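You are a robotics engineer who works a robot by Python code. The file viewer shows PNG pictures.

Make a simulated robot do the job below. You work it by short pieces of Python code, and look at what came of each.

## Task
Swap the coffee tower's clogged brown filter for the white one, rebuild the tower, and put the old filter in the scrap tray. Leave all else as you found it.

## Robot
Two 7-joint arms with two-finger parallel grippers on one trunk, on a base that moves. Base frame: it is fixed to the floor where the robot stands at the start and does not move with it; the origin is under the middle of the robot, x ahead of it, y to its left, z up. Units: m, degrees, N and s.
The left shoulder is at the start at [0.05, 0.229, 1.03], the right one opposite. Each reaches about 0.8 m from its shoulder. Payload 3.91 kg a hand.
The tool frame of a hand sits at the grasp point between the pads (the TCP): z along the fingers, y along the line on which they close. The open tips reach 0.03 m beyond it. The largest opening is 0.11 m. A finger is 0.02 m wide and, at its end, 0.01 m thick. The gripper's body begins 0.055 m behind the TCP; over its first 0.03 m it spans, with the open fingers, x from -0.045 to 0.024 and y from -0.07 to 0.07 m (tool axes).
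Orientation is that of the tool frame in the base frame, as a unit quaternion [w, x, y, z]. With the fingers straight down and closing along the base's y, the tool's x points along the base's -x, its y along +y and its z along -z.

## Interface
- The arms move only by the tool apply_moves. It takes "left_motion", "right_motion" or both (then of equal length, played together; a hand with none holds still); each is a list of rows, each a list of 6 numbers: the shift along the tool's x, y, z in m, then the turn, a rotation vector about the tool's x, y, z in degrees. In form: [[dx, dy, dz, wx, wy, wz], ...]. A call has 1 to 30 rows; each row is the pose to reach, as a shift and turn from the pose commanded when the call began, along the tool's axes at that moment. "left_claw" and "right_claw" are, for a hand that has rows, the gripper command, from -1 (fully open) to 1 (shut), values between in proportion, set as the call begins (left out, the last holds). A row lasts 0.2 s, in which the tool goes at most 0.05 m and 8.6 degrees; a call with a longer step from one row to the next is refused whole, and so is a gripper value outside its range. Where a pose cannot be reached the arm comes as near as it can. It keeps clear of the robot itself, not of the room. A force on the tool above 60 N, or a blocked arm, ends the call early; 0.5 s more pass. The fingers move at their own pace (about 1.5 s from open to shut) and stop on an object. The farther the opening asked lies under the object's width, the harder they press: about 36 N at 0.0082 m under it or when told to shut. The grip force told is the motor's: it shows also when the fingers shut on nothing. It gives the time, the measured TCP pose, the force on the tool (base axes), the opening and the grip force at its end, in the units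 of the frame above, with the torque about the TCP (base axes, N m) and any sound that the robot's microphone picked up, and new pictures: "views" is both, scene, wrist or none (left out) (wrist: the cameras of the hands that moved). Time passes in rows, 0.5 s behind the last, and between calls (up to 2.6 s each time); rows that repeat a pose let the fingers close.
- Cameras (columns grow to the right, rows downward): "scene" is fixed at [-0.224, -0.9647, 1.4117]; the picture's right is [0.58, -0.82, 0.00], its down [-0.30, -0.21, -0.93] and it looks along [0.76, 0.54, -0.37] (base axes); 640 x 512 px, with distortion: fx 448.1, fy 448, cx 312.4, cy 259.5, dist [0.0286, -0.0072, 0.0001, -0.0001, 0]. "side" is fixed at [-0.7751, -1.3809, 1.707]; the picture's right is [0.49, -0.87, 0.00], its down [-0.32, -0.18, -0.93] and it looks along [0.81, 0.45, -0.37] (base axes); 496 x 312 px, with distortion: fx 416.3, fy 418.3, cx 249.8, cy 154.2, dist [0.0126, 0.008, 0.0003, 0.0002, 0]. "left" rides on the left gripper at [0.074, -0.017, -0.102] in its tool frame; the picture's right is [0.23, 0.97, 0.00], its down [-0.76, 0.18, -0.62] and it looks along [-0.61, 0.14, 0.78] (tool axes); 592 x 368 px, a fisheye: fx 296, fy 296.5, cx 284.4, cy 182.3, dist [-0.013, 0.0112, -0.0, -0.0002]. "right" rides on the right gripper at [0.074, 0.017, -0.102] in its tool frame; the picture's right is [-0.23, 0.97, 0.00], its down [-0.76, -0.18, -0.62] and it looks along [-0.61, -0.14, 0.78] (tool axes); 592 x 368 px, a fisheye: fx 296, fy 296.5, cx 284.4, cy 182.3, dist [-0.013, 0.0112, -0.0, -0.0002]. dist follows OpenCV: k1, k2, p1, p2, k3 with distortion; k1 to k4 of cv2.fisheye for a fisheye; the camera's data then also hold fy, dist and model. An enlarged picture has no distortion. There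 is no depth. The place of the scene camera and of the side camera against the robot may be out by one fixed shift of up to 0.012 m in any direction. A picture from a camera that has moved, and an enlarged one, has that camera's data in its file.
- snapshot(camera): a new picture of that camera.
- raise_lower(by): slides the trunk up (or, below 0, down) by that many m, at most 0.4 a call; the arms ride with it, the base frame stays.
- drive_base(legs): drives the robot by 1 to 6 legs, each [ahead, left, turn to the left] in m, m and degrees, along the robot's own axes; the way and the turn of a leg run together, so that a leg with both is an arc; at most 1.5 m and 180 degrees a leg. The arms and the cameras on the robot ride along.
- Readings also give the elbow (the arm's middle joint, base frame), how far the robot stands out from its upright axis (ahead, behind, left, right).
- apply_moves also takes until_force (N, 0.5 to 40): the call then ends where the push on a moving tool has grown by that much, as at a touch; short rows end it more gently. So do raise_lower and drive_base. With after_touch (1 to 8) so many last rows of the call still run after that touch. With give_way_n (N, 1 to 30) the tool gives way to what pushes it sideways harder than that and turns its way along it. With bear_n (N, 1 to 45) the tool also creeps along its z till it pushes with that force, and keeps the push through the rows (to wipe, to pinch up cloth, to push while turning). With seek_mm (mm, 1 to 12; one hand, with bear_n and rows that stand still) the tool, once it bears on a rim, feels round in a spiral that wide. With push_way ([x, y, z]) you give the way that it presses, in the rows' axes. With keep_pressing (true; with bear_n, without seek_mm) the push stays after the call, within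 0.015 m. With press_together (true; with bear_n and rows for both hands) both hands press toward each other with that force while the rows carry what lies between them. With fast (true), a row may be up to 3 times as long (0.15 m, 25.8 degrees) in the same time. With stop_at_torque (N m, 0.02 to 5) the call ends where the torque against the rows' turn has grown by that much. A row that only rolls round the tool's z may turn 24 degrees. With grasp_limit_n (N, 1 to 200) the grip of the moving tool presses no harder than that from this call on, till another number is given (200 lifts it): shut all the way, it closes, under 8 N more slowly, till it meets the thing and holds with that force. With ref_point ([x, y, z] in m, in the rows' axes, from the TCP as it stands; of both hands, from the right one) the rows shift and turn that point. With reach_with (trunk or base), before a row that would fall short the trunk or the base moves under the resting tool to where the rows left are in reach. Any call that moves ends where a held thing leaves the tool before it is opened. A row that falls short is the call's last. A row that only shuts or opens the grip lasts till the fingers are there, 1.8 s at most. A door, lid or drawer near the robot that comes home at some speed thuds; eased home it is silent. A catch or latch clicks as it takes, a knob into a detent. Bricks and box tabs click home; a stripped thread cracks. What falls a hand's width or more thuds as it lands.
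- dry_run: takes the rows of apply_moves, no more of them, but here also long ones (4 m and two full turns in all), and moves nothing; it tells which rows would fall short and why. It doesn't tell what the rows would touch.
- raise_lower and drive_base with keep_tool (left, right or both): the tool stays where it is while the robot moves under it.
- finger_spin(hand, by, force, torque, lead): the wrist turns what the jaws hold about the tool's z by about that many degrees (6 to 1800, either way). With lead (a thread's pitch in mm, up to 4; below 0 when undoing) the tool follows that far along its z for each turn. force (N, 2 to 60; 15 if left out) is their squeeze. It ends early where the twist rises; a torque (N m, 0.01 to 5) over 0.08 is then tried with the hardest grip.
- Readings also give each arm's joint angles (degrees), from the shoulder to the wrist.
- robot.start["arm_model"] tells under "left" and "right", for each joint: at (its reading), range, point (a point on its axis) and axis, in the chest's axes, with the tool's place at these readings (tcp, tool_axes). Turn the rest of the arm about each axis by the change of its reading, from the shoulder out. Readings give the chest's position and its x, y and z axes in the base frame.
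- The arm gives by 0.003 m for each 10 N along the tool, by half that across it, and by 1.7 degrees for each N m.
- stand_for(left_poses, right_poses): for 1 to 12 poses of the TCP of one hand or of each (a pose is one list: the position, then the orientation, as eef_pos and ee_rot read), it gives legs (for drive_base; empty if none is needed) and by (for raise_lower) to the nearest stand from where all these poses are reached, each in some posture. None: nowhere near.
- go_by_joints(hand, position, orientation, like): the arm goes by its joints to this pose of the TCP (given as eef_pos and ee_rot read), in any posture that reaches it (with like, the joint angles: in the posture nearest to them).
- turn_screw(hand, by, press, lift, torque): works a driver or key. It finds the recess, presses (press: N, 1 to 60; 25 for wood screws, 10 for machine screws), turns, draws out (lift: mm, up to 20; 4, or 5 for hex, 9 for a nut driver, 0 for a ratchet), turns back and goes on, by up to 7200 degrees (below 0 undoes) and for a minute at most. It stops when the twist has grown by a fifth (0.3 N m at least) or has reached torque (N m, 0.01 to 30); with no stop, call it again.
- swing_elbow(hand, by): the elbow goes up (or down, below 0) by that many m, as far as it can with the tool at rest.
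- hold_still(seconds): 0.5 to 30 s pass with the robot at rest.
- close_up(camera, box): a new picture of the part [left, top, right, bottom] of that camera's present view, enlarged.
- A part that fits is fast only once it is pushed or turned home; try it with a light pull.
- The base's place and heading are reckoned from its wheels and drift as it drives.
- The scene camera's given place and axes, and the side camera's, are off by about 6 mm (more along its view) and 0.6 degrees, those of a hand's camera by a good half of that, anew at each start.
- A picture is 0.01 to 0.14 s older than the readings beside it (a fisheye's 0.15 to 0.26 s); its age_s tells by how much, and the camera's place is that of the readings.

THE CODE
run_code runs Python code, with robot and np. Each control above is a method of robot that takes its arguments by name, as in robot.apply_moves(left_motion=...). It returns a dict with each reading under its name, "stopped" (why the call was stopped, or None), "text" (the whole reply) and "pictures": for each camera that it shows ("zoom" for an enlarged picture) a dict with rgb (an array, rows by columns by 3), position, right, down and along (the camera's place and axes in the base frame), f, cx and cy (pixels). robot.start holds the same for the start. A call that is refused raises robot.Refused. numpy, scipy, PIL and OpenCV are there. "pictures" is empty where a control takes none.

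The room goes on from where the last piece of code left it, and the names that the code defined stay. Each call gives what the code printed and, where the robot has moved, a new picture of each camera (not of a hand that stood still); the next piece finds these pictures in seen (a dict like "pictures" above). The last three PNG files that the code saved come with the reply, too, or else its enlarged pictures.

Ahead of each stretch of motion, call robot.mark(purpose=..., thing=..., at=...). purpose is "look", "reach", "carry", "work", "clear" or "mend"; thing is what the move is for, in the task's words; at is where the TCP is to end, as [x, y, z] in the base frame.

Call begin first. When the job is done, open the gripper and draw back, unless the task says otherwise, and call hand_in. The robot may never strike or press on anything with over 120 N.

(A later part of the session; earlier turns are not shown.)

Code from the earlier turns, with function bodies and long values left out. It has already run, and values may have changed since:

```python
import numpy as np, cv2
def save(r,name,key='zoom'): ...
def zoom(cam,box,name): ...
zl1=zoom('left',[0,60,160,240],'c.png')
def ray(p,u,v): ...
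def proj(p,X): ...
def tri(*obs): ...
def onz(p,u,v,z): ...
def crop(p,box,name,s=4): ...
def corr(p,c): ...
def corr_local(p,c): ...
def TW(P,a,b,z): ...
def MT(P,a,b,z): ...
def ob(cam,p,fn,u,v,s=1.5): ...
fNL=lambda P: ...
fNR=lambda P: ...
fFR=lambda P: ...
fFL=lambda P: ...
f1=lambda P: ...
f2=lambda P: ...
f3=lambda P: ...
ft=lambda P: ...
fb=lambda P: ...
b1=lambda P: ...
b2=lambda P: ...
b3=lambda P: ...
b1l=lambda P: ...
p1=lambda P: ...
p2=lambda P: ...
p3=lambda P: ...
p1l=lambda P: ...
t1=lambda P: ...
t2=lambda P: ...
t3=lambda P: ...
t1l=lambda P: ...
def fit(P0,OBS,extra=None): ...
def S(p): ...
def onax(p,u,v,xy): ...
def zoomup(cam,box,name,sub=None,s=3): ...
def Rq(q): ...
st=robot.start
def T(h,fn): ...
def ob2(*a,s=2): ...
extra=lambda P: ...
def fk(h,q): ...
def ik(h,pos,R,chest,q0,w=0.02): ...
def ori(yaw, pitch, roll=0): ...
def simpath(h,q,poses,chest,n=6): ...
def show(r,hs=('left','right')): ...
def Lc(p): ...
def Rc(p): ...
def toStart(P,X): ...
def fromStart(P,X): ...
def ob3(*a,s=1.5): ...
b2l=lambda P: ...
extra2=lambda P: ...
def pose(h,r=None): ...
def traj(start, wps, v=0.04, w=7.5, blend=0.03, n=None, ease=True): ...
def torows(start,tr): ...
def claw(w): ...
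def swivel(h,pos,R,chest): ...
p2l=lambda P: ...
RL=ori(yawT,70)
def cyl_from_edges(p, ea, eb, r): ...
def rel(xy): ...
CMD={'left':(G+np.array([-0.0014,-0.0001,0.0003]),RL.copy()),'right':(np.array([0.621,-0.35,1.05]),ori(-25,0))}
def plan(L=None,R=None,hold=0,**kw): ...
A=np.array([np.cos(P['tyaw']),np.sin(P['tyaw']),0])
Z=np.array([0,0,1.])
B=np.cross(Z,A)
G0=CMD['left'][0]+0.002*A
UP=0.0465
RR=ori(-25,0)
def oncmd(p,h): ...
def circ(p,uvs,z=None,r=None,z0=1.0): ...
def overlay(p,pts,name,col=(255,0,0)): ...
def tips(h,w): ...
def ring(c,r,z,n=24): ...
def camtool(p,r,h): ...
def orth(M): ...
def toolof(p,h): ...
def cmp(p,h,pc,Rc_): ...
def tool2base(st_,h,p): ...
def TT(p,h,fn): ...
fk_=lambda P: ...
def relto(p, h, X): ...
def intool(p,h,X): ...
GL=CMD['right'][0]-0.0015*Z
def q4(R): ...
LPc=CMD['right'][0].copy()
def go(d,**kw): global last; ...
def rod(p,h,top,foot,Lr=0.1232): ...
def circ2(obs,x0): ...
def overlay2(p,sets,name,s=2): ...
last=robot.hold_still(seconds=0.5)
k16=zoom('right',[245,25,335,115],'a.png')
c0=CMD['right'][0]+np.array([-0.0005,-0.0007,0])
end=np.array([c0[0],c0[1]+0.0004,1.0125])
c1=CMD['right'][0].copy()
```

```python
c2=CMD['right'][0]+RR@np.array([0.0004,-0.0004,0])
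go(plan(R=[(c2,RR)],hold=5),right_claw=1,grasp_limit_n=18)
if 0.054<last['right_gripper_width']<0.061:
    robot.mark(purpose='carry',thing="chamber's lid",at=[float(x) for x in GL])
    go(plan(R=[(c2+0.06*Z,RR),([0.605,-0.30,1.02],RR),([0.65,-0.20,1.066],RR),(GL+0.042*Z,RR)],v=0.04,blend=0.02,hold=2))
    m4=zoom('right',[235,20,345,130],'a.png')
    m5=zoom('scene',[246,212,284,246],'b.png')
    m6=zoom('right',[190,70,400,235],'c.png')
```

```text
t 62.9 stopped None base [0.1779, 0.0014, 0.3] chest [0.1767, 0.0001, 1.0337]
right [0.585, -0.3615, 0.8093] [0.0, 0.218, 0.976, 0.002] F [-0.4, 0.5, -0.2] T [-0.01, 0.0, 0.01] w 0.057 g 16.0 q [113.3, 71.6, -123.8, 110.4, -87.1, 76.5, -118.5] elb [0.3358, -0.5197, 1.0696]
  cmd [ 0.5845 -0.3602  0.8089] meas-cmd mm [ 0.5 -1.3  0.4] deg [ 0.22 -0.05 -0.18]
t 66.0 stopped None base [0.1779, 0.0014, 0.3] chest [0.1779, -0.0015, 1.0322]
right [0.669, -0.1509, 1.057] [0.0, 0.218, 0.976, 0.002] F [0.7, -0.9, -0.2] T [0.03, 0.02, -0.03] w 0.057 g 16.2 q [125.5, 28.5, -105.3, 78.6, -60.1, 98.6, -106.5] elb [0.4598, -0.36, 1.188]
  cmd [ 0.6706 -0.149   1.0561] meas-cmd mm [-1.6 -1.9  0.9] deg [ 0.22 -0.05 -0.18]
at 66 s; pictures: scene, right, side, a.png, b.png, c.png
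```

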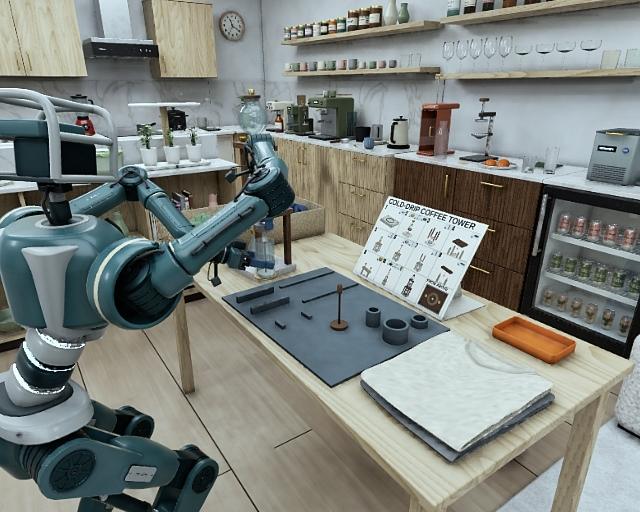

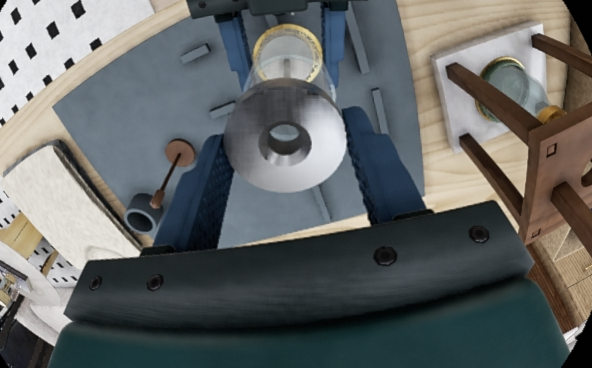

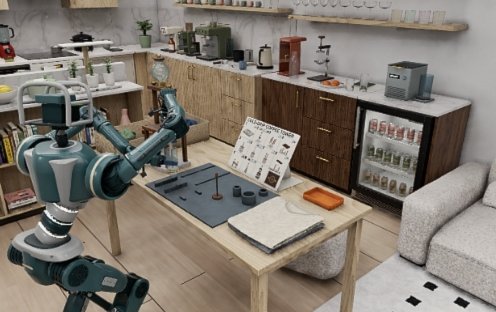

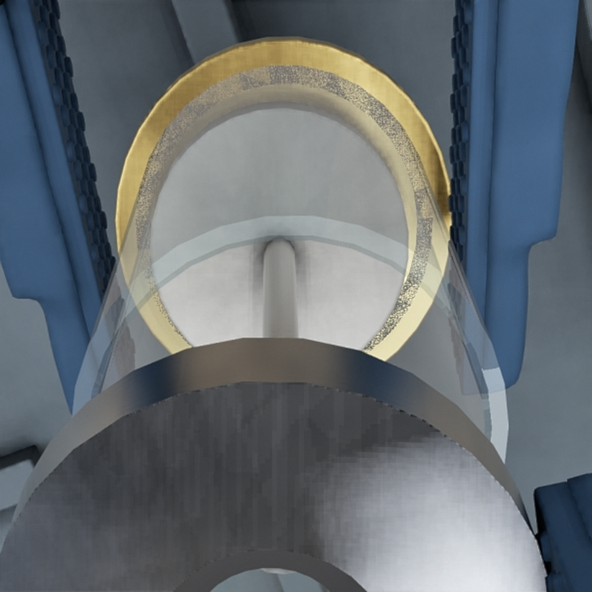

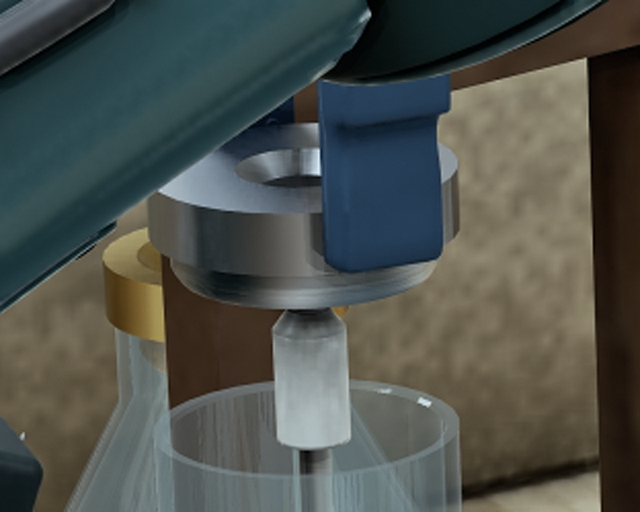

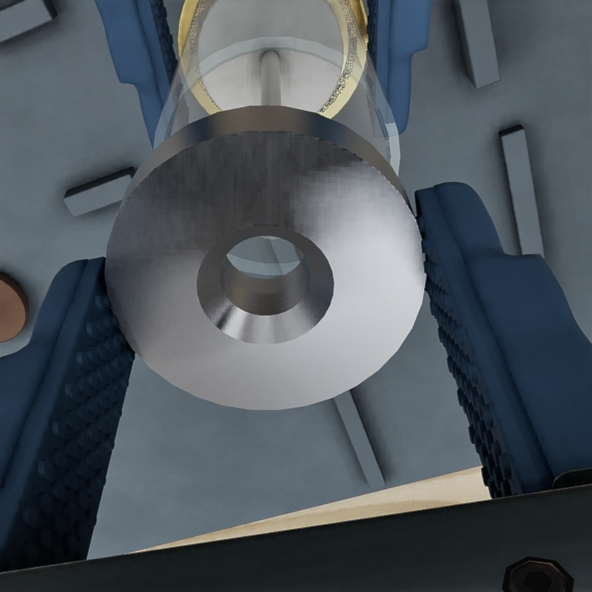

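```python
zl=onax(S(m5),303.5,168,(0.671,-0.147));zr=onax(S(m5),307.5,430,(0.671,-0.147));print(zl,zr)
cl=circ(Rc(m6),[(106,268),(425,268),(267,410),(265,131),(160,368),(377,366)],z=zl[1])
cr=circ(Rc(m4),[(73,412),(507,430),(287,215),(150,266),(485,338)],z=zr[1]);print(cl,cr,(cr[0]-cl[0])*1000)
print('stem foot',onz(Rc(m4),280,250,zr[1]-0.098))
```

```text
(0.0018, 1.0346) (0.0002, 0.983)
(array([ 0.669 , -0.1496,  0.0291]), 0.0007) (array([ 0.6689, -0.1466,  0.029 ]), 0.0002) [-0.1  3.  -0.1]
stem foot [ 0.6691 -0.1477  0.885 ]
at 66 s; pictures: none, as the robot has not moved
```

```python
c3=CMD['right'][0]+np.array([0.0001,0.0023,0])
go(plan(R=[(c3-0.004*Z,RR),(c3-0.044*Z,RR)],v=0.003,blend=0.001,ease=False),until_force=3.5)
print('left F',last['left_ft_force'])
m7=zoom('scene',[246,212,284,246],'b.png')
m8=zoom('right',[190,70,400,235],'c.png')
```

```text
t 69.5 stopped None base [0.1779, 0.0014, 0.3] chest [0.178, -0.0011, 1.0332]
right [0.6699, -0.1474, 1.0157] [0.0, 0.218, 0.976, 0.003] F [1.2, 0.1, 2.1] T [-0.03, -0.02, 0.0] w 0.057 g 16.5 q [122.8, 29.8, -107.3, 83.6, -62.0, 93.2, -104.5] elb [0.4665, -0.3668, 1.1748]
  cmd [ 0.6707 -0.1467  1.0121] meas-cmd mm [-0.8 -0.7  3.6] deg [ 0.34 -0.07 -0.18]
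left F [-0.3, 0.3, -6.1]
at 69 s; pictures: scene, right, side, b.png, c.png
```

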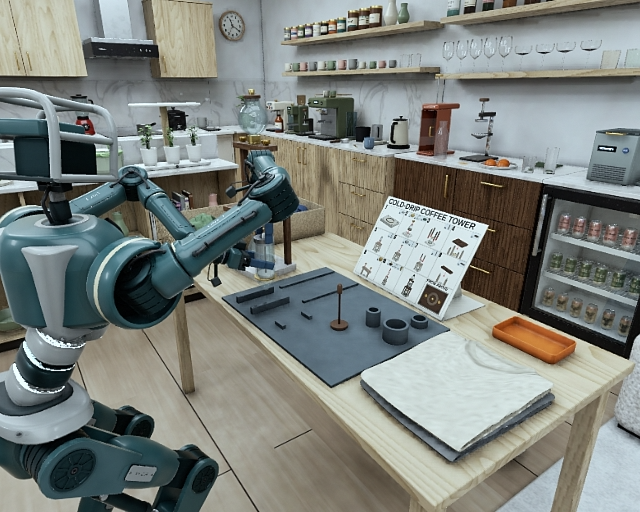

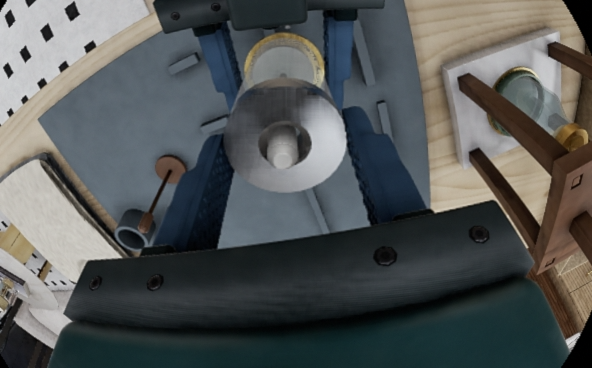

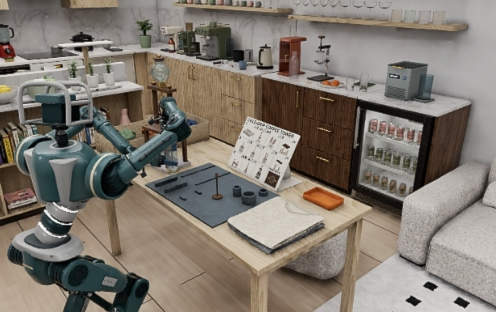

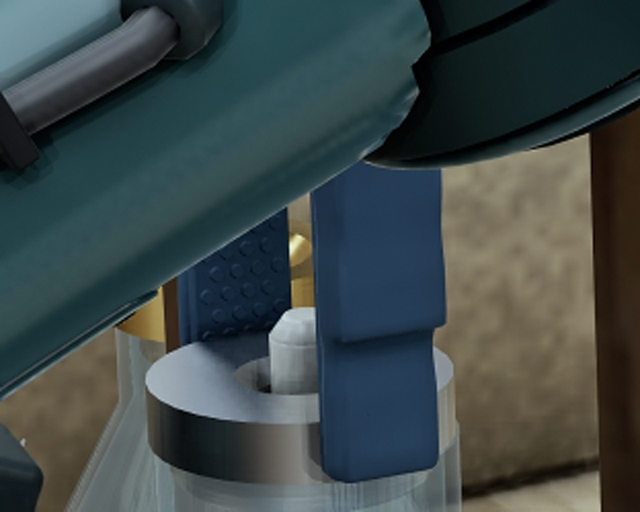

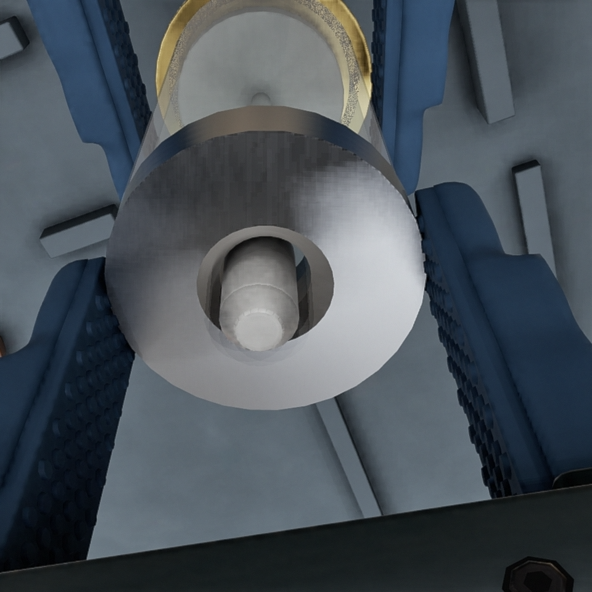

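```python
c4=CMD['right'][0].copy()
RO=ori(-20,62);zt_=RO[:,2]
KN=np.array([0.6995,-0.385,0.8855]);GO=KN-0.012*zt_;PRE=GO-0.075*zt_
print(GO,PRE)
wpR=[(c4+0.04*Z,RR),([0.655,-0.235,1.06],ori(-24,10)),(PRE+0.02*Z,RO)]
print(robot.dry_run(right_motion=torows(CMD['right'],[(np.array(p),R) for p,R in wpR]+[(GO,RO),(GO+0.08*Z,RO)]))['text'])
q=simpath('right',np.array(last['right_joint angles']),wpR+[(GO,RO),(GO+0.08*Z,RO)],np.array(last['chest position']))
simpath('right',q,[(np.array([0.927,-0.833,0.96])-0.012*zt_,RO),(np.array([0.927,-0.833,0.886])-0.012*zt_,RO)],np.array([0.2,-0.38,1.03]))
```

```text
[ 0.68954361 -0.38137617  0.89113366] [ 0.62731616 -0.35872723  0.92634403]
every row is in reach
[ 0.671 -0.147  1.052] q [ 125.   28. -106.   79.  -60.   98. -106.] err 0.0 elbow [ 0.46 -0.36  1.19]
[ 0.655 -0.235  1.06 ] q [ 131.   43. -108.   92.  -70.   96. -110.] err 0.0 elbow [ 0.41 -0.43  1.19]
[ 0.627 -0.359  0.946] q [ 124.   82. -125.  139. -150.   75.  -93.] err 0.0 elbow [ 0.28 -0.54  1.06]
[ 0.69  -0.381  0.891] q [ 115.   74. -129.  124. -159.   63.  -85.] err 0.0 elbow [ 0.32 -0.52  1.06]
[ 0.69  -0.381  0.971] q [ 126.   76. -124.  125. -144.   67.  -98.] err 0.0 elbow [ 0.31 -0.53  1.08]
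[ 0.917 -0.829  0.966] q [ 110.   46. -122.   65. -125.   36. -114.] err 0.0 elbow [ 0.47 -0.82  1.1 ]
[ 0.917 -0.829  0.892] q [ 101.   46. -122.   65. -137.   33. -102.] err 0.0 elbow [ 0.47 -0.82  1.06]
at 69 s; pictures: scene, side
```

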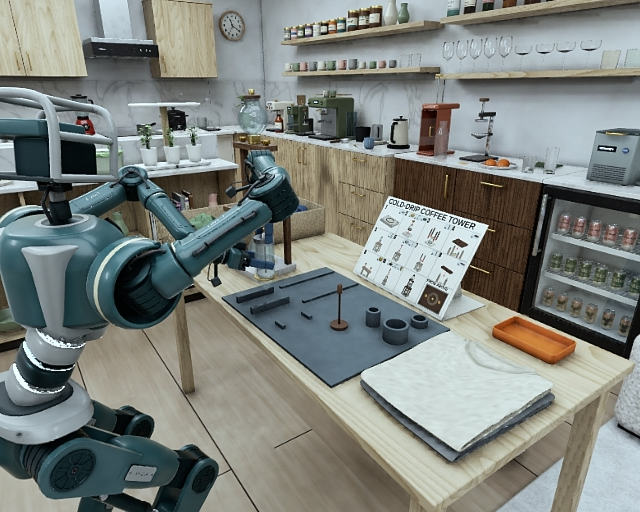

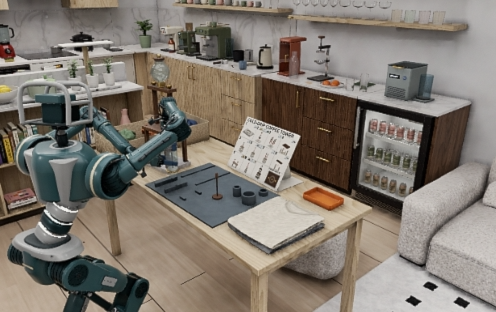

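```python
RO=ori(-20,55);zt_=RO[:,2]
GO=KN-0.012*zt_;PRE=GO-0.07*zt_
robot.mark(purpose='clear',thing="chamber's lid",at=[float(x) for x in PRE])
go(plan(R=[(c4+0.0025*Z,RR)],hold=1),right_claw=claw(0.074))
if last['right_gripper_width']>0.066:
    go(plan(R=[(c4+0.045*Z,RR),([0.655,-0.235,1.06],ori(-24,10)),(PRE,RO)],v=0.04,blend=0.012))
    n1=zoom('scene',[240,205,290,260],'a.png')
    n2=zoom('left',[150,0,420,220],'c.png')
    robot.mark(purpose='carry',thing="glass chamber with the white filter",at=[float(x) for x in G0])
    go(plan(L=[(G0-0.145*A+(UP+0.008)*Z,RL),(G0-0.075*A+(UP+0.004)*Z,RL),(G0-0.05*A+UP*Z,RL)],v=0.03,blend=0.02,hold=2))
    n3=zoom('scene',[240,145,276,185],'b.png')
    n4=zoom('left',[150,0,420,220],'c.png')
```

```text
t 70.1 stopped None base [0.1779, 0.0014, 0.3] chest [0.178, -0.0009, 1.0332]
right [0.6703, -0.1455, 1.0163] [0.0, 0.218, 0.976, 0.003] F [0.1, 0.2, 0.6] T [0.0, -0.02, -0.03] w 0.074 g 0.1 q [122.8, 29.5, -107.2, 83.2, -61.9, 93.4, -104.5] elb [0.4655, -0.3614, 1.1787]
  cmd [ 0.6707 -0.1467  1.0146] meas-cmd mm [-0.4  1.2  1.7] deg [ 0.34 -0.07 -0.18]
t 72.8 stopped None base [0.1779, 0.0014, 0.3] chest [0.1778, -0.0, 1.0296]
right [0.6347, -0.3617, 0.9356] [0.458, 0.152, 0.872, -0.079] F [-0.3, -0.1, -0.5] T [-0.02, -0.04, 0.0] w 0.074 g 0.0 q [125.5, 81.1, -124.4, 134.7, -140.5, 73.3, -97.9] elb [0.2856, -0.5304, 1.0599]
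  cmd [ 0.6364 -0.362   0.9325] meas-cmd mm [-1.7  0.3  3.1] deg [-0.06 -0.41  0.27]
t 76.4 stopped None base [0.1779, 0.0014, 0.3] chest [0.1776, -0.0008, 1.0328]
left [0.8433, 0.0994, 1.0939] [0.569, 0.079, 0.816, -0.054] F [0.8, -0.4, -2.5] T [0.02, 0.04, -0.02] w 0.0569 g 21.6 q [126.7, 26.1, -120.5, 87.5, -125.5, 39.0, -101.1] elb [0.4649, 0.3505, 1.1956]
  cmd [0.8445 0.102  1.0918] meas-cmd mm [-1.2 -2.6  2.1] deg [ 0.14  0.21 -0.08]
at 76 s; pictures: scene, right, left, side, a.png, b.png, c.png
```

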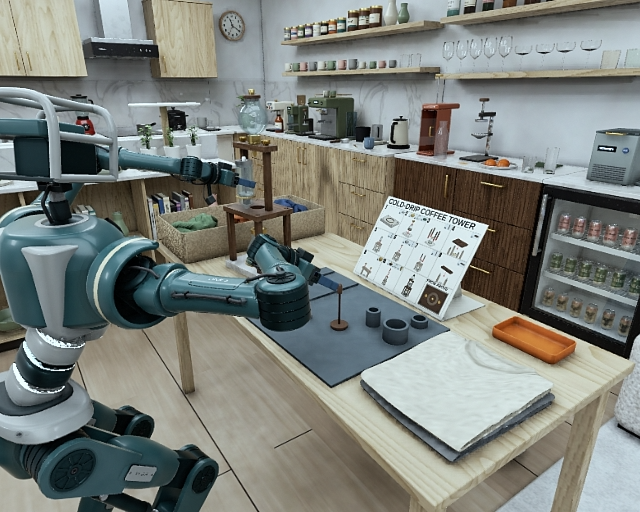

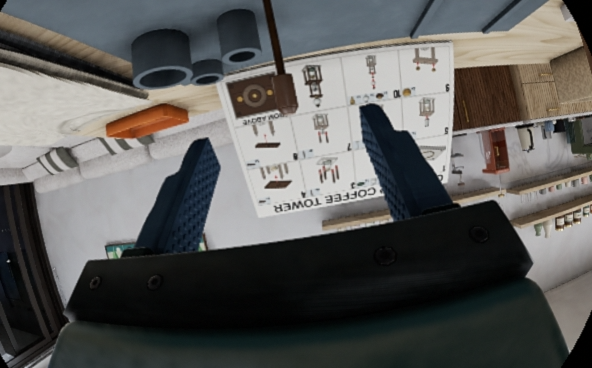

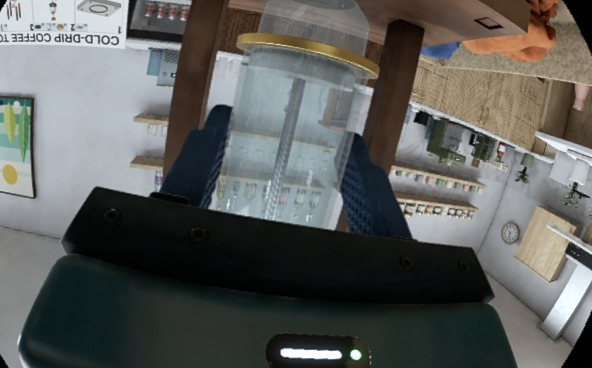

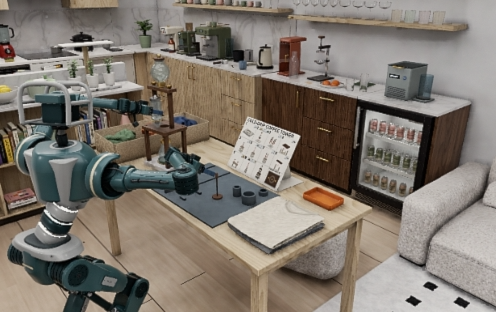

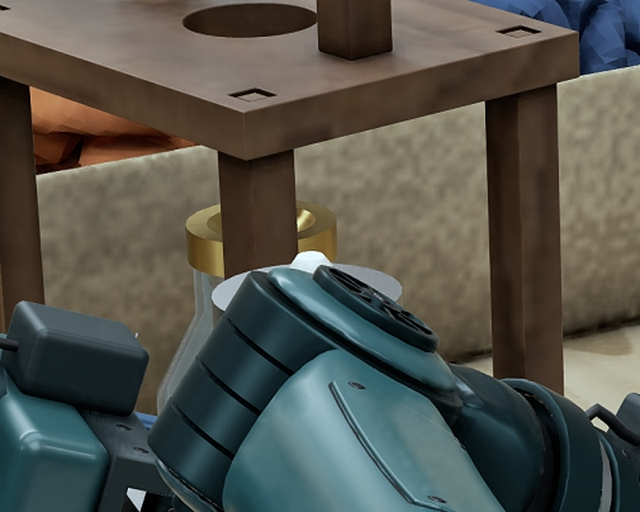

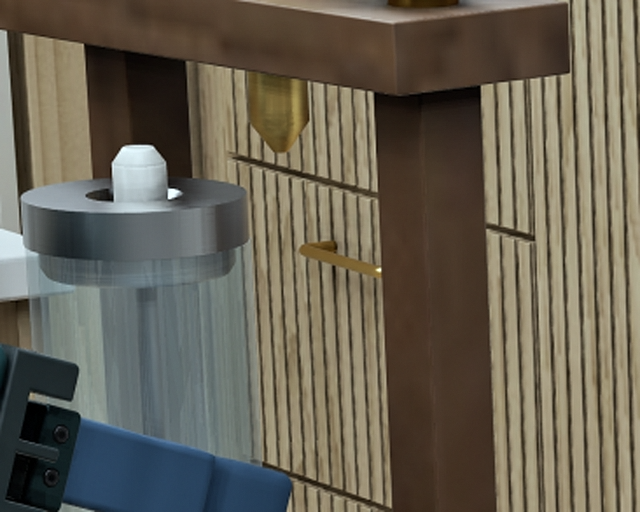

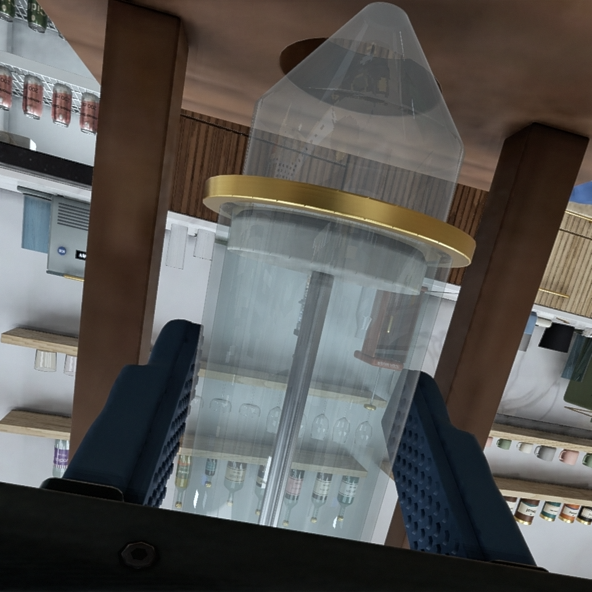

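```python
off=0.0018*B-0.0008*Z
go(plan(L=[(G0+off-0.04*A+UP*Z,RL),(G0+off-0.019*A+UP*Z,RL),(G0+off-0.0095*A+0.037*Z,RL),(G0+off+0.030*Z,RL)],v=0.005,blend=0.003,ease=False,hold=1),until_force=3)
n5=zoom('left',[150,10,420,230],'a.png')
n6=zoom('scene',[240,145,276,185],'b.png')
n7=zoom('scene',[243,186,279,218],'c.png')
```

```text
t 80.0 stopped None base [0.1779, 0.0014, 0.3] chest [0.1777, -0.0008, 1.0328]
left [0.8926, 0.0917, 1.0764] [0.569, 0.079, 0.817, -0.054] F [-0.6, -0.4, -3.9] T [0.03, 0.02, 0.01] w 0.0569 g 21.3 q [120.5, 20.0, -120.6, 73.5, -122.2, 33.4, -106.7] elb [0.489, 0.3171, 1.1755]
  cmd [0.8939 0.0943 1.0745] meas-cmd mm [-1.3 -2.6  1.9] deg [ 0.15  0.28 -0.07]
at 80 s; pictures: scene, left, side, a.png, b.png, c.png
```

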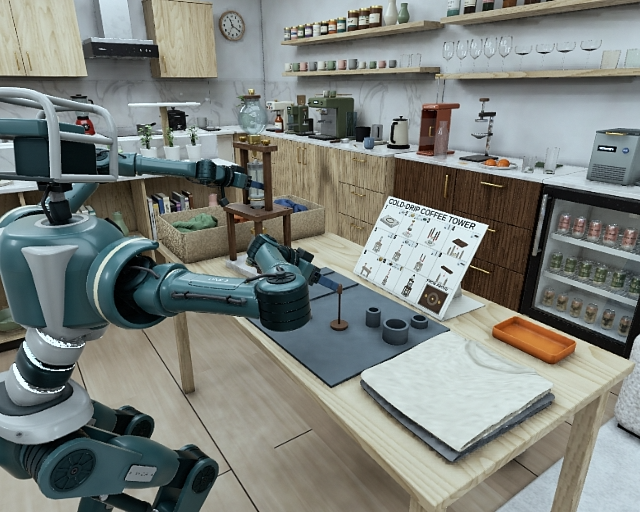

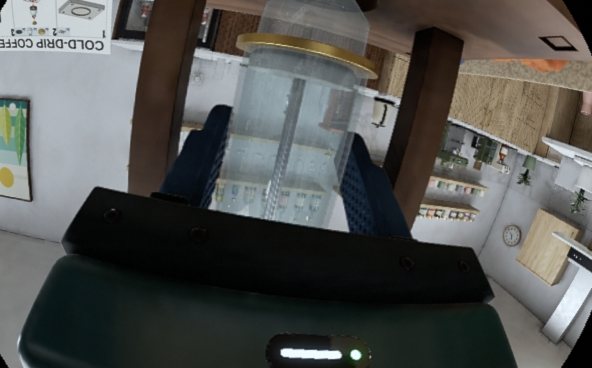

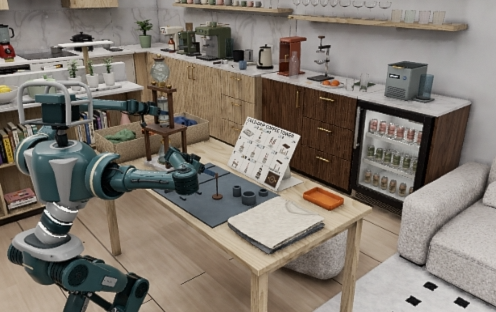

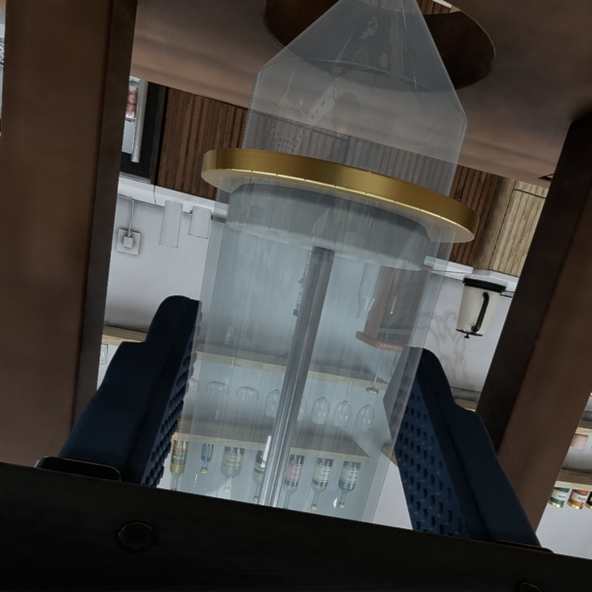

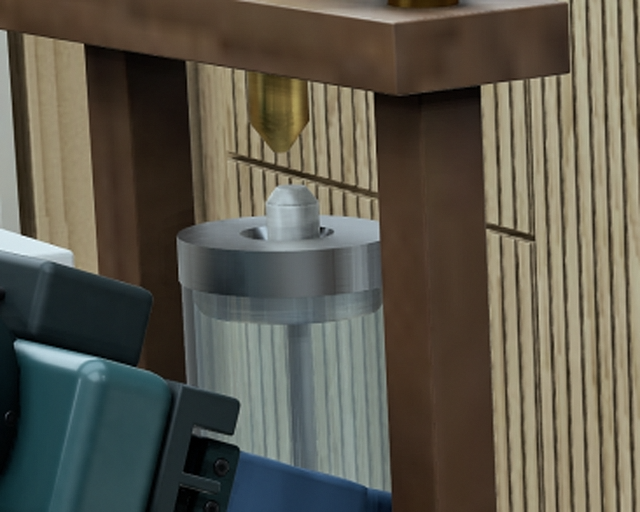

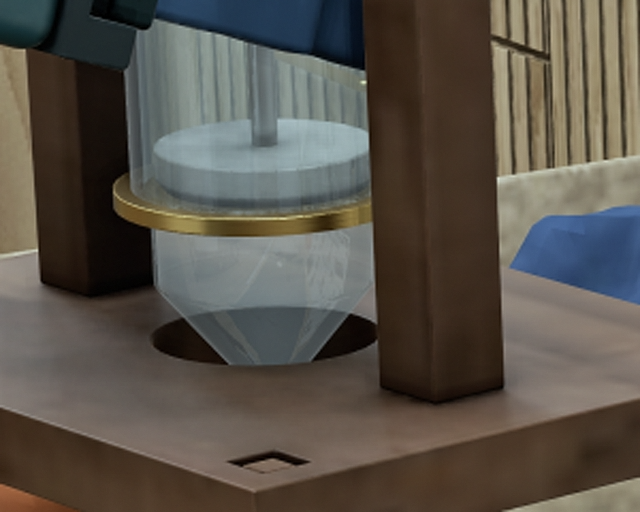

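```python
c5=CMD['left'][0]+0.0005*B
go(plan(L=[(c5-0.003*Z,RL),(c5-0.0345*Z,RL)],v=0.003,blend=0.001,ease=False),until_force=4.5)
n8=zoom('left',[150,10,420,230],'a.png')
n9=zoom('scene',[240,145,276,185],'b.png')
n10=zoom('scene',[243,186,279,218],'c.png')
```

```text
t 83.1 stopped stopped in row 12 (left hand): the force on the tool changed by as much as was asked; the commanded pose now lies on the row's line, as far along as the tool got base [0.1779, 0.0014, 0.3] chest [0.1774, -0.0009, 1.0324]
left [0.8926, 0.0932, 1.0453] [0.57, 0.079, 0.816, -0.055] F [-0.9, -0.3, 0.0] T [-0.08, -0.01, -0.02] w 0.0569 g 21.8 q [117.9, 20.6, -121.3, 75.4, -129.7, 33.1, -100.1] elb [0.4937, 0.3234, 1.1601]
  cmd [0.894  0.0948 1.0453] meas-cmd mm [-1.4 -1.6  0. ] deg [ 0.04  0.13 -0.14]
at 83 s; pictures: scene, left, side, a.png, b.png, c.png
```

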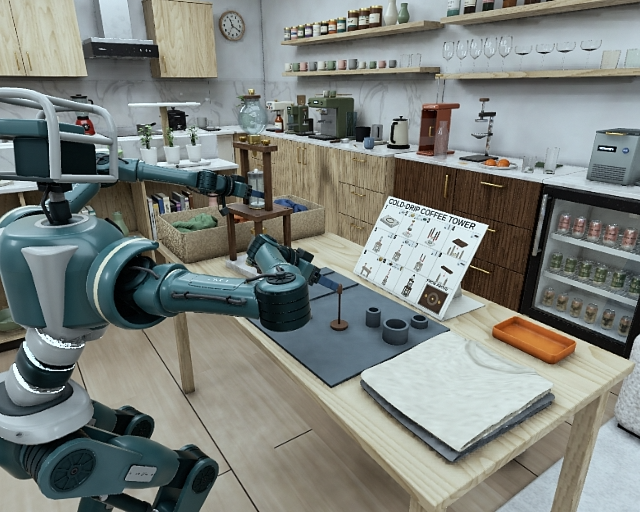

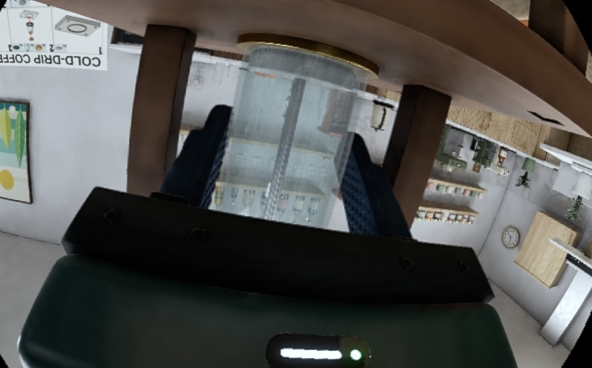

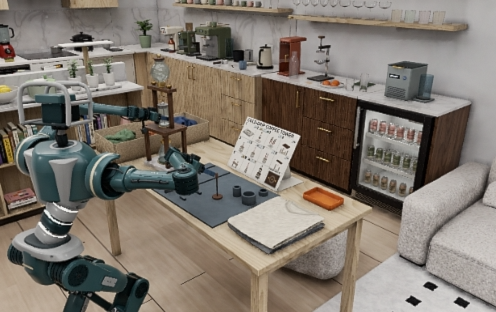

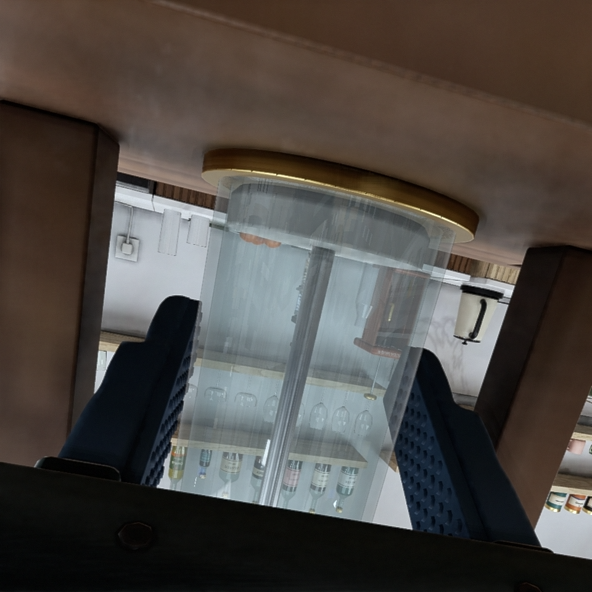

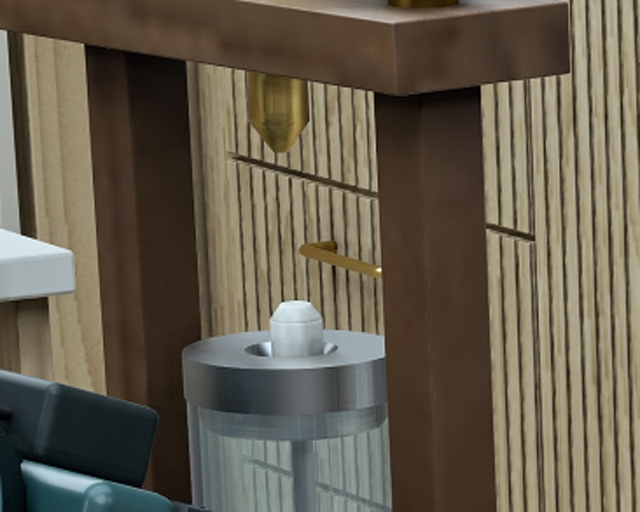

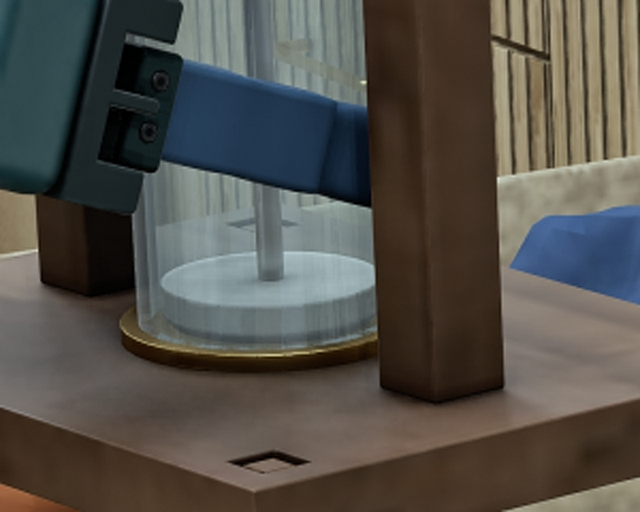

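```python
c6=CMD['left'][0].copy()
LH=np.array([0.66,0.16,1.07])
robot.mark(purpose='clear',thing="glass chamber with the white filter",at=[float(x) for x in LH])
go(plan(L=[(c6,RL)],hold=1),left_claw=claw(0.068))
if 0.064<last['left_gripper_width']<0.072:
    go(plan(L=[(c6-0.10*A,RL),(LH,RL)],v=0.03,blend=0.02,hold=1))
o1=zoom('left',[150,0,420,230],'a.png')
o2=zoom('right',[220,10,340,130],'b.png')
o3=zoom('scene',[305,270,365,335],'c.png')
```

```text
t 84.9 stopped None base [0.1779, 0.0014, 0.3] chest [0.1775, -0.0009, 1.0325]
left [0.8937, 0.0927, 1.0456] [0.57, 0.079, 0.816, -0.055] F [0.2, 0.4, 0.2] T [0.0, 0.01, -0.02] w 0.0674 g 0.0 q [117.7, 20.6, -121.3, 75.4, -129.9, 33.1, -99.9] elb [0.4934, 0.3217, 1.1601]
  cmd [0.894  0.0948 1.0453] meas-cmd mm [-0.3 -2.1  0.3] deg [ 0.04  0.13 -0.14]
t 87.3 stopped None base [0.1779, 0.0014, 0.3] chest [0.1774, -0.0008, 1.0324]
left [0.6587, 0.1591, 1.072] [0.57, 0.079, 0.816, -0.056] F [0.2, -0.2, 0.7] T [0.02, 0.0, 0.0] w 0.0674 g 0.1 q [139.6, 53.3, -120.3, 133.0, -133.7, 57.3, -91.5] elb [0.3633, 0.4664, 1.1742]
  cmd [0.66 0.16 1.07] meas-cmd mm [-1.3 -0.9  2. ] deg [-0.05  0.13 -0.2 ]
at 87 s; pictures: scene, left, side, a.png, b.png, c.png
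```

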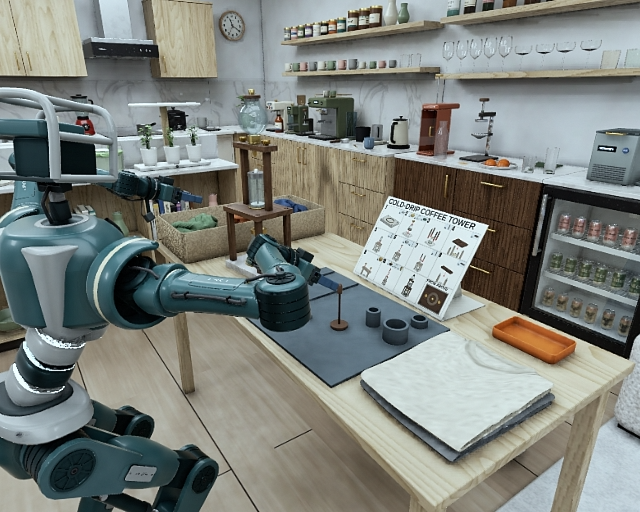

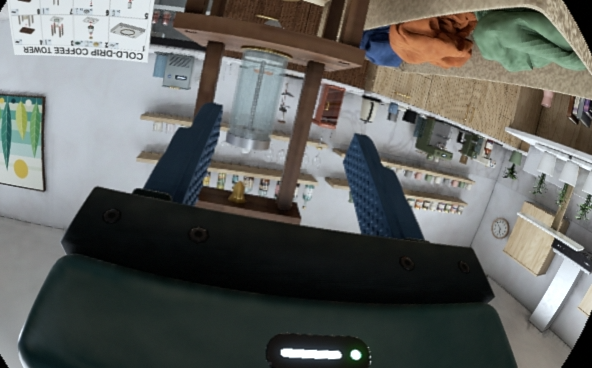

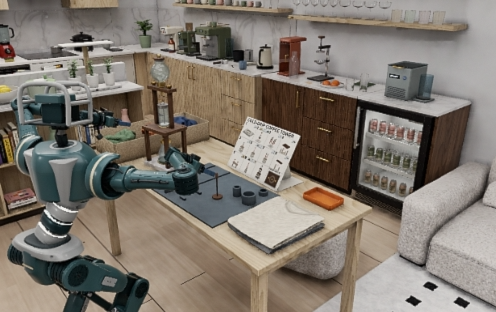

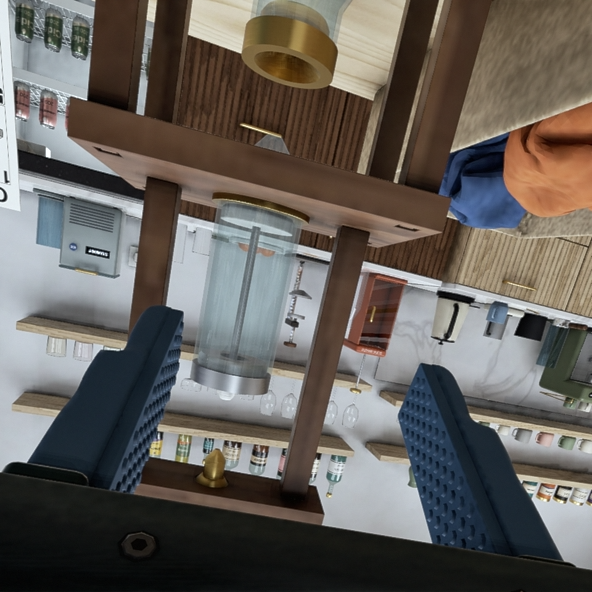

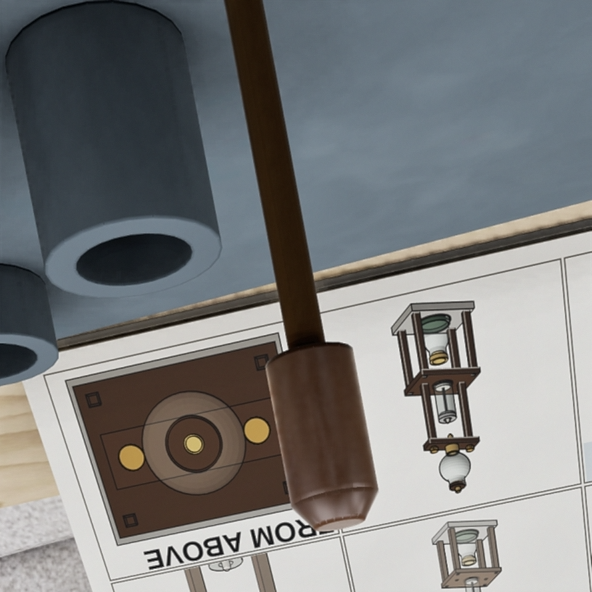

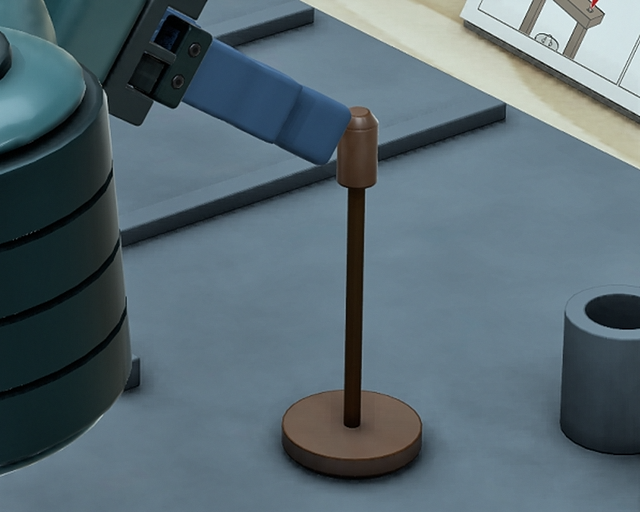

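```python
kt,e=tri((Rc(o2),339,524),(S(o3),358,111));print(kt,e)
KT=relto(o2,'right',kt);print(KT)
GO=KT-0.0155*Z-0.012*zt_;print(GO)
assert np.linalg.norm(GO-(KN-0.012*zt_))<0.008
robot.mark(purpose='reach',thing="clogged brown filter",at=[float(x) for x in GO])
go(plan(R=[(GO,RO)],v=0.018,hold=1),right_claw=claw(0.034))
o4=zoom('right',[210,60,370,200],'a.png')
o5=zoom('scene',[305,270,365,335],'c.png')
```

```text
[ 0.7018 -0.3841  0.8981] [0.0003, 0.0003]
[ 0.7045199  -0.38658951  0.89536719]
[ 0.69528289 -0.38322751  0.8867501 ]
t 89.2 stopped None base [0.1779, 0.0014, 0.3] chest [0.1775, -0.0008, 1.0324]
right [0.6933, -0.3837, 0.8869] [0.456, 0.156, 0.873, -0.082] F [0.3, -0.2, -0.5] T [-0.02, -0.02, 0.01] w 0.0341 g 0.0 q [116.1, 73.5, -126.5, 120.7, -146.9, 62.1, -92.9] elb [0.3256, -0.5205, 1.0661]
  cmd [ 0.6953 -0.3832  0.8868] meas-cmd mm [-2.  -0.5  0.1] deg [-0.11 -0.14 -0.29]
at 89 s; pictures: scene, right, side, a.png, c.png
```

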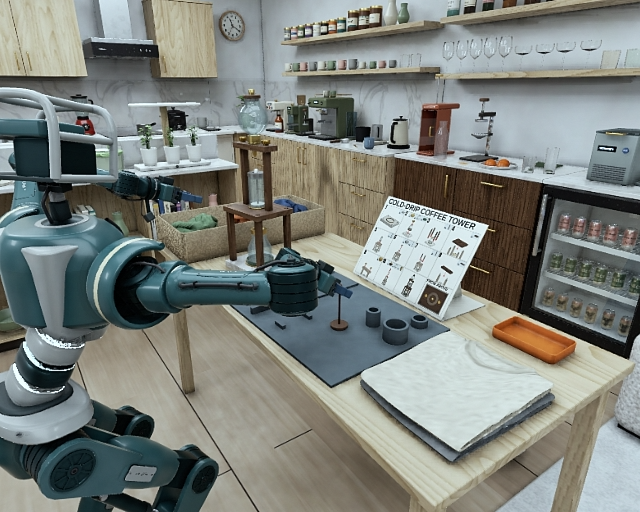

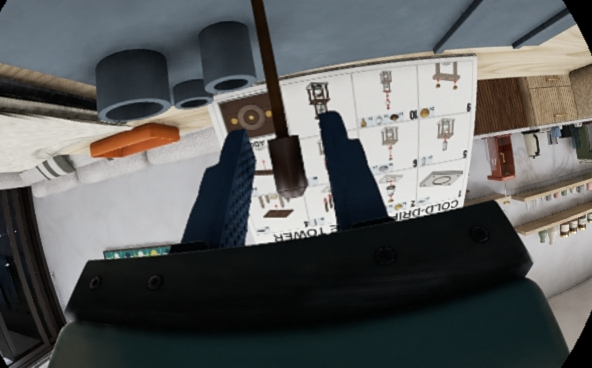

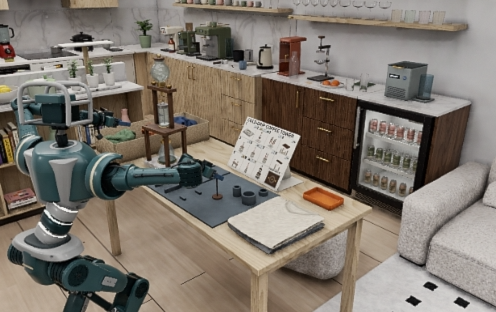

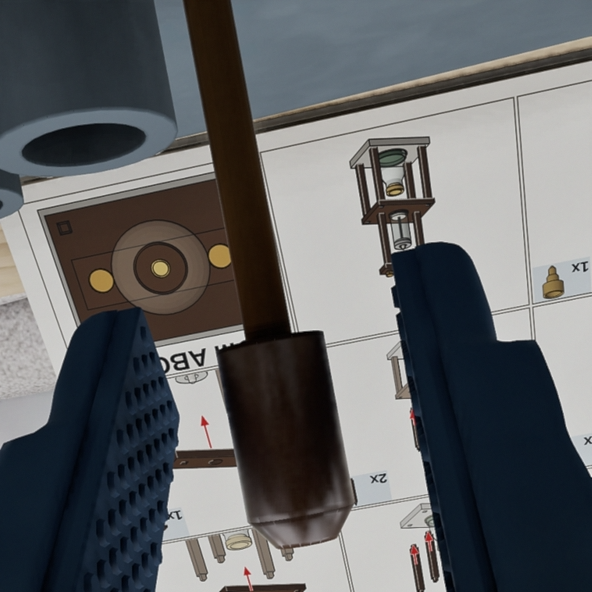

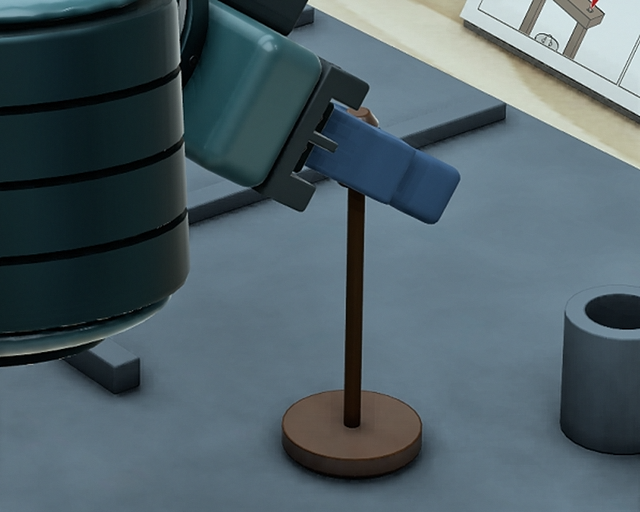

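```python
go(plan(R=[(GO,RO)],hold=5),right_claw=1,grasp_limit_n=25)
if 0.009<last['right_gripper_width']<0.016:
    robot.mark(purpose='carry',thing="clogged brown filter",at=[0.915,-0.829,0.892])
    go(plan(R=[(GO+0.08*Z,RO)],v=0.03))
p_=Rc(st['pictures']['right'])
print('rug edge',[onz(p_,u,v,0) for u,v in[(196,2),(195,85)]],'leg foot',onz(p_,155,41,0))
print('rug',onz(Lc(zl1),425,203,0),onz(Lc(zl1),456,2,0))
print(robot.stand_for(right_poses=[list(np.array([0.927,-0.833,z])-0.012*zt_)+q4(RO) for z in(0.885,0.965)])['text'])
print(last['stands out'])
o6=zoom('scene',[300,240,380,335],'c.png')
```

```text
t 91.1 stopped None base [0.1779, 0.0014, 0.3] chest [0.1774, -0.0009, 1.0324]
right [0.6928, -0.3839, 0.8868] [0.456, 0.156, 0.873, -0.082] F [-0.3, 0.6, 0.4] T [-0.02, 0.0, 0.01] w 0.0129 g 23.2 q [116.0, 73.6, -126.5, 120.8, -146.9, 62.1, -92.9] elb [0.3256, -0.5205, 1.0661]
  cmd [ 0.6953 -0.3832  0.8868] meas-cmd mm [-2.5 -0.7  0. ] deg [-0.11 -0.14 -0.29]
t 93.2 stopped None base [0.1779, 0.0014, 0.3] chest [0.1775, -0.0009, 1.0324]
right [0.694, -0.3845, 0.9672] [0.456, 0.156, 0.873, -0.082] F [-0.1, -0.7, -0.4] T [-0.04, 0.02, 0.01] w 0.0129 g 23.0 q [124.0, 74.4, -119.5, 120.5, -133.3, 68.1, -104.5] elb [0.3187, -0.5223, 1.0801]
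  cmd [ 0.6953 -0.3832  0.9668] meas-cmd mm [-1.3 -1.3  0.4] deg [-0.11 -0.14 -0.29]
rug edge [array([ 0.2843, -0.5249,  0.    ]), array([ 0.6631, -0.6621,  0.    ])] leg foot [ 0.3885 -0.7748  0.    ]
rug [ 0.8904 -0.7392  0.    ] [ 0.4368 -0.5795  0.    ]
legs: [[0.075, -0.3, 0.0], [0.0, 0.0, 15.0]]
by: 0.0
[0.549, 0.295, 0.535, 0.59]
at 93 s; pictures: scene, right, side, c.png
```

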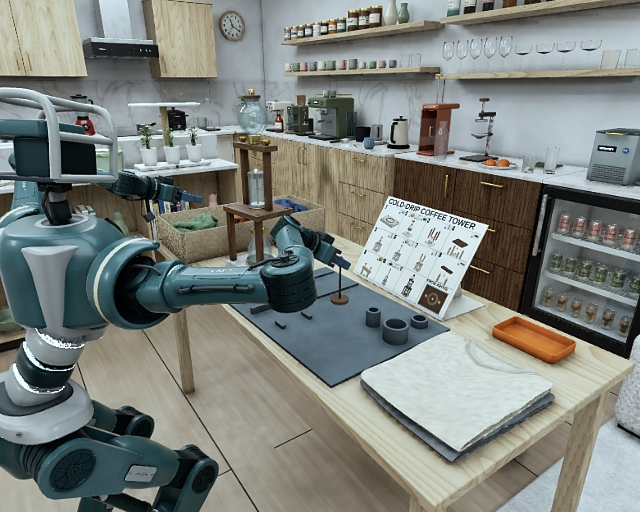

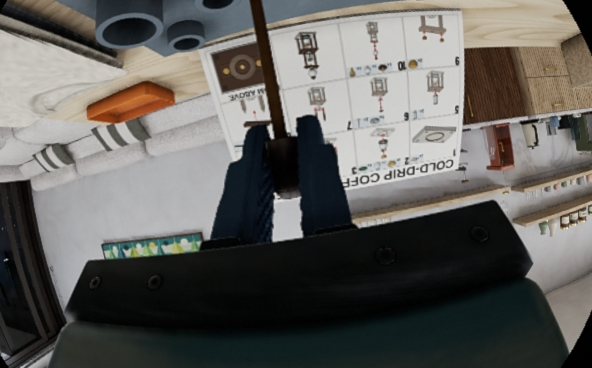

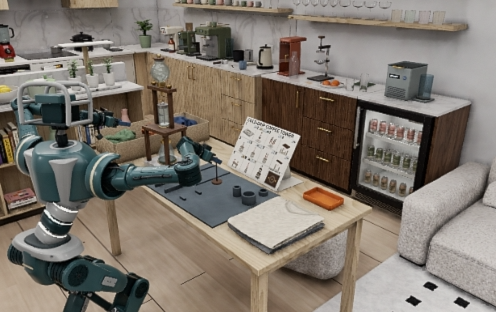

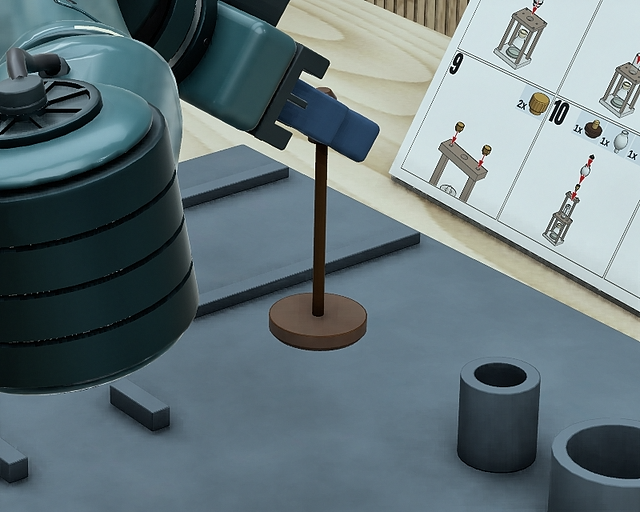

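```python
pre_r=toolof(robot.close_up(camera='right',box=[60,40,220,160])['pictures']['zoom'],'right')[0]
base0=np.array(last['robot x, y, heading']);ch0=np.array(last['chest position'])
last=robot.drive_base(legs=[[0.077,-0.225,0]]);show(last);print(last['text'].split('\n')[-3:])
t1_=zoom('right',[90,20,290,170],'a.png')
t2_=zoom('scene',[360,230,600,390],'b.png')
print(pre_r,toolof(t1_,'right')[0])
```

```text
t 95.7 stopped None base [0.2558, -0.2292, -0.4] chest [0.255, -0.2292, 1.0314]
left [0.7388, -0.0723, 1.0719] [0.568, 0.082, 0.817, -0.056] F [-0.1, -0.1, 0.9] T [0.03, 0.01, -0.01] w 0.0674 g 0.2 q [139.6, 53.2, -120.3, 133.0, -133.7, 57.3, -91.5] elb [0.4432, 0.237, 1.1753]
right [0.7689, -0.6173, 0.9668] [0.455, 0.158, 0.873, -0.082] F [-0.1, -0.1, -0.7] T [-0.02, 0.0, 0.03] w 0.0129 g 23.2 q [124.0, 74.3, -119.5, 120.3, -133.2, 68.0, -104.6] elb [0.3905, -0.7549, 1.078]
['stands out: [0.55, 0.295, 0.534, 0.591]', 'chest position: [0.255, -0.2292, 1.0314]', 'chest axes: [[1.0, -0.007, -0.0003], [0.007, 1.0, 0.0012], [0.0003, -0.0012, 1.0]]']
[ 0.69280956 -0.38370257  0.96730361] [ 0.76916496 -0.61634811  0.9661607 ]
at 96 s; pictures: scene, right, left, side, a.png, b.png
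```

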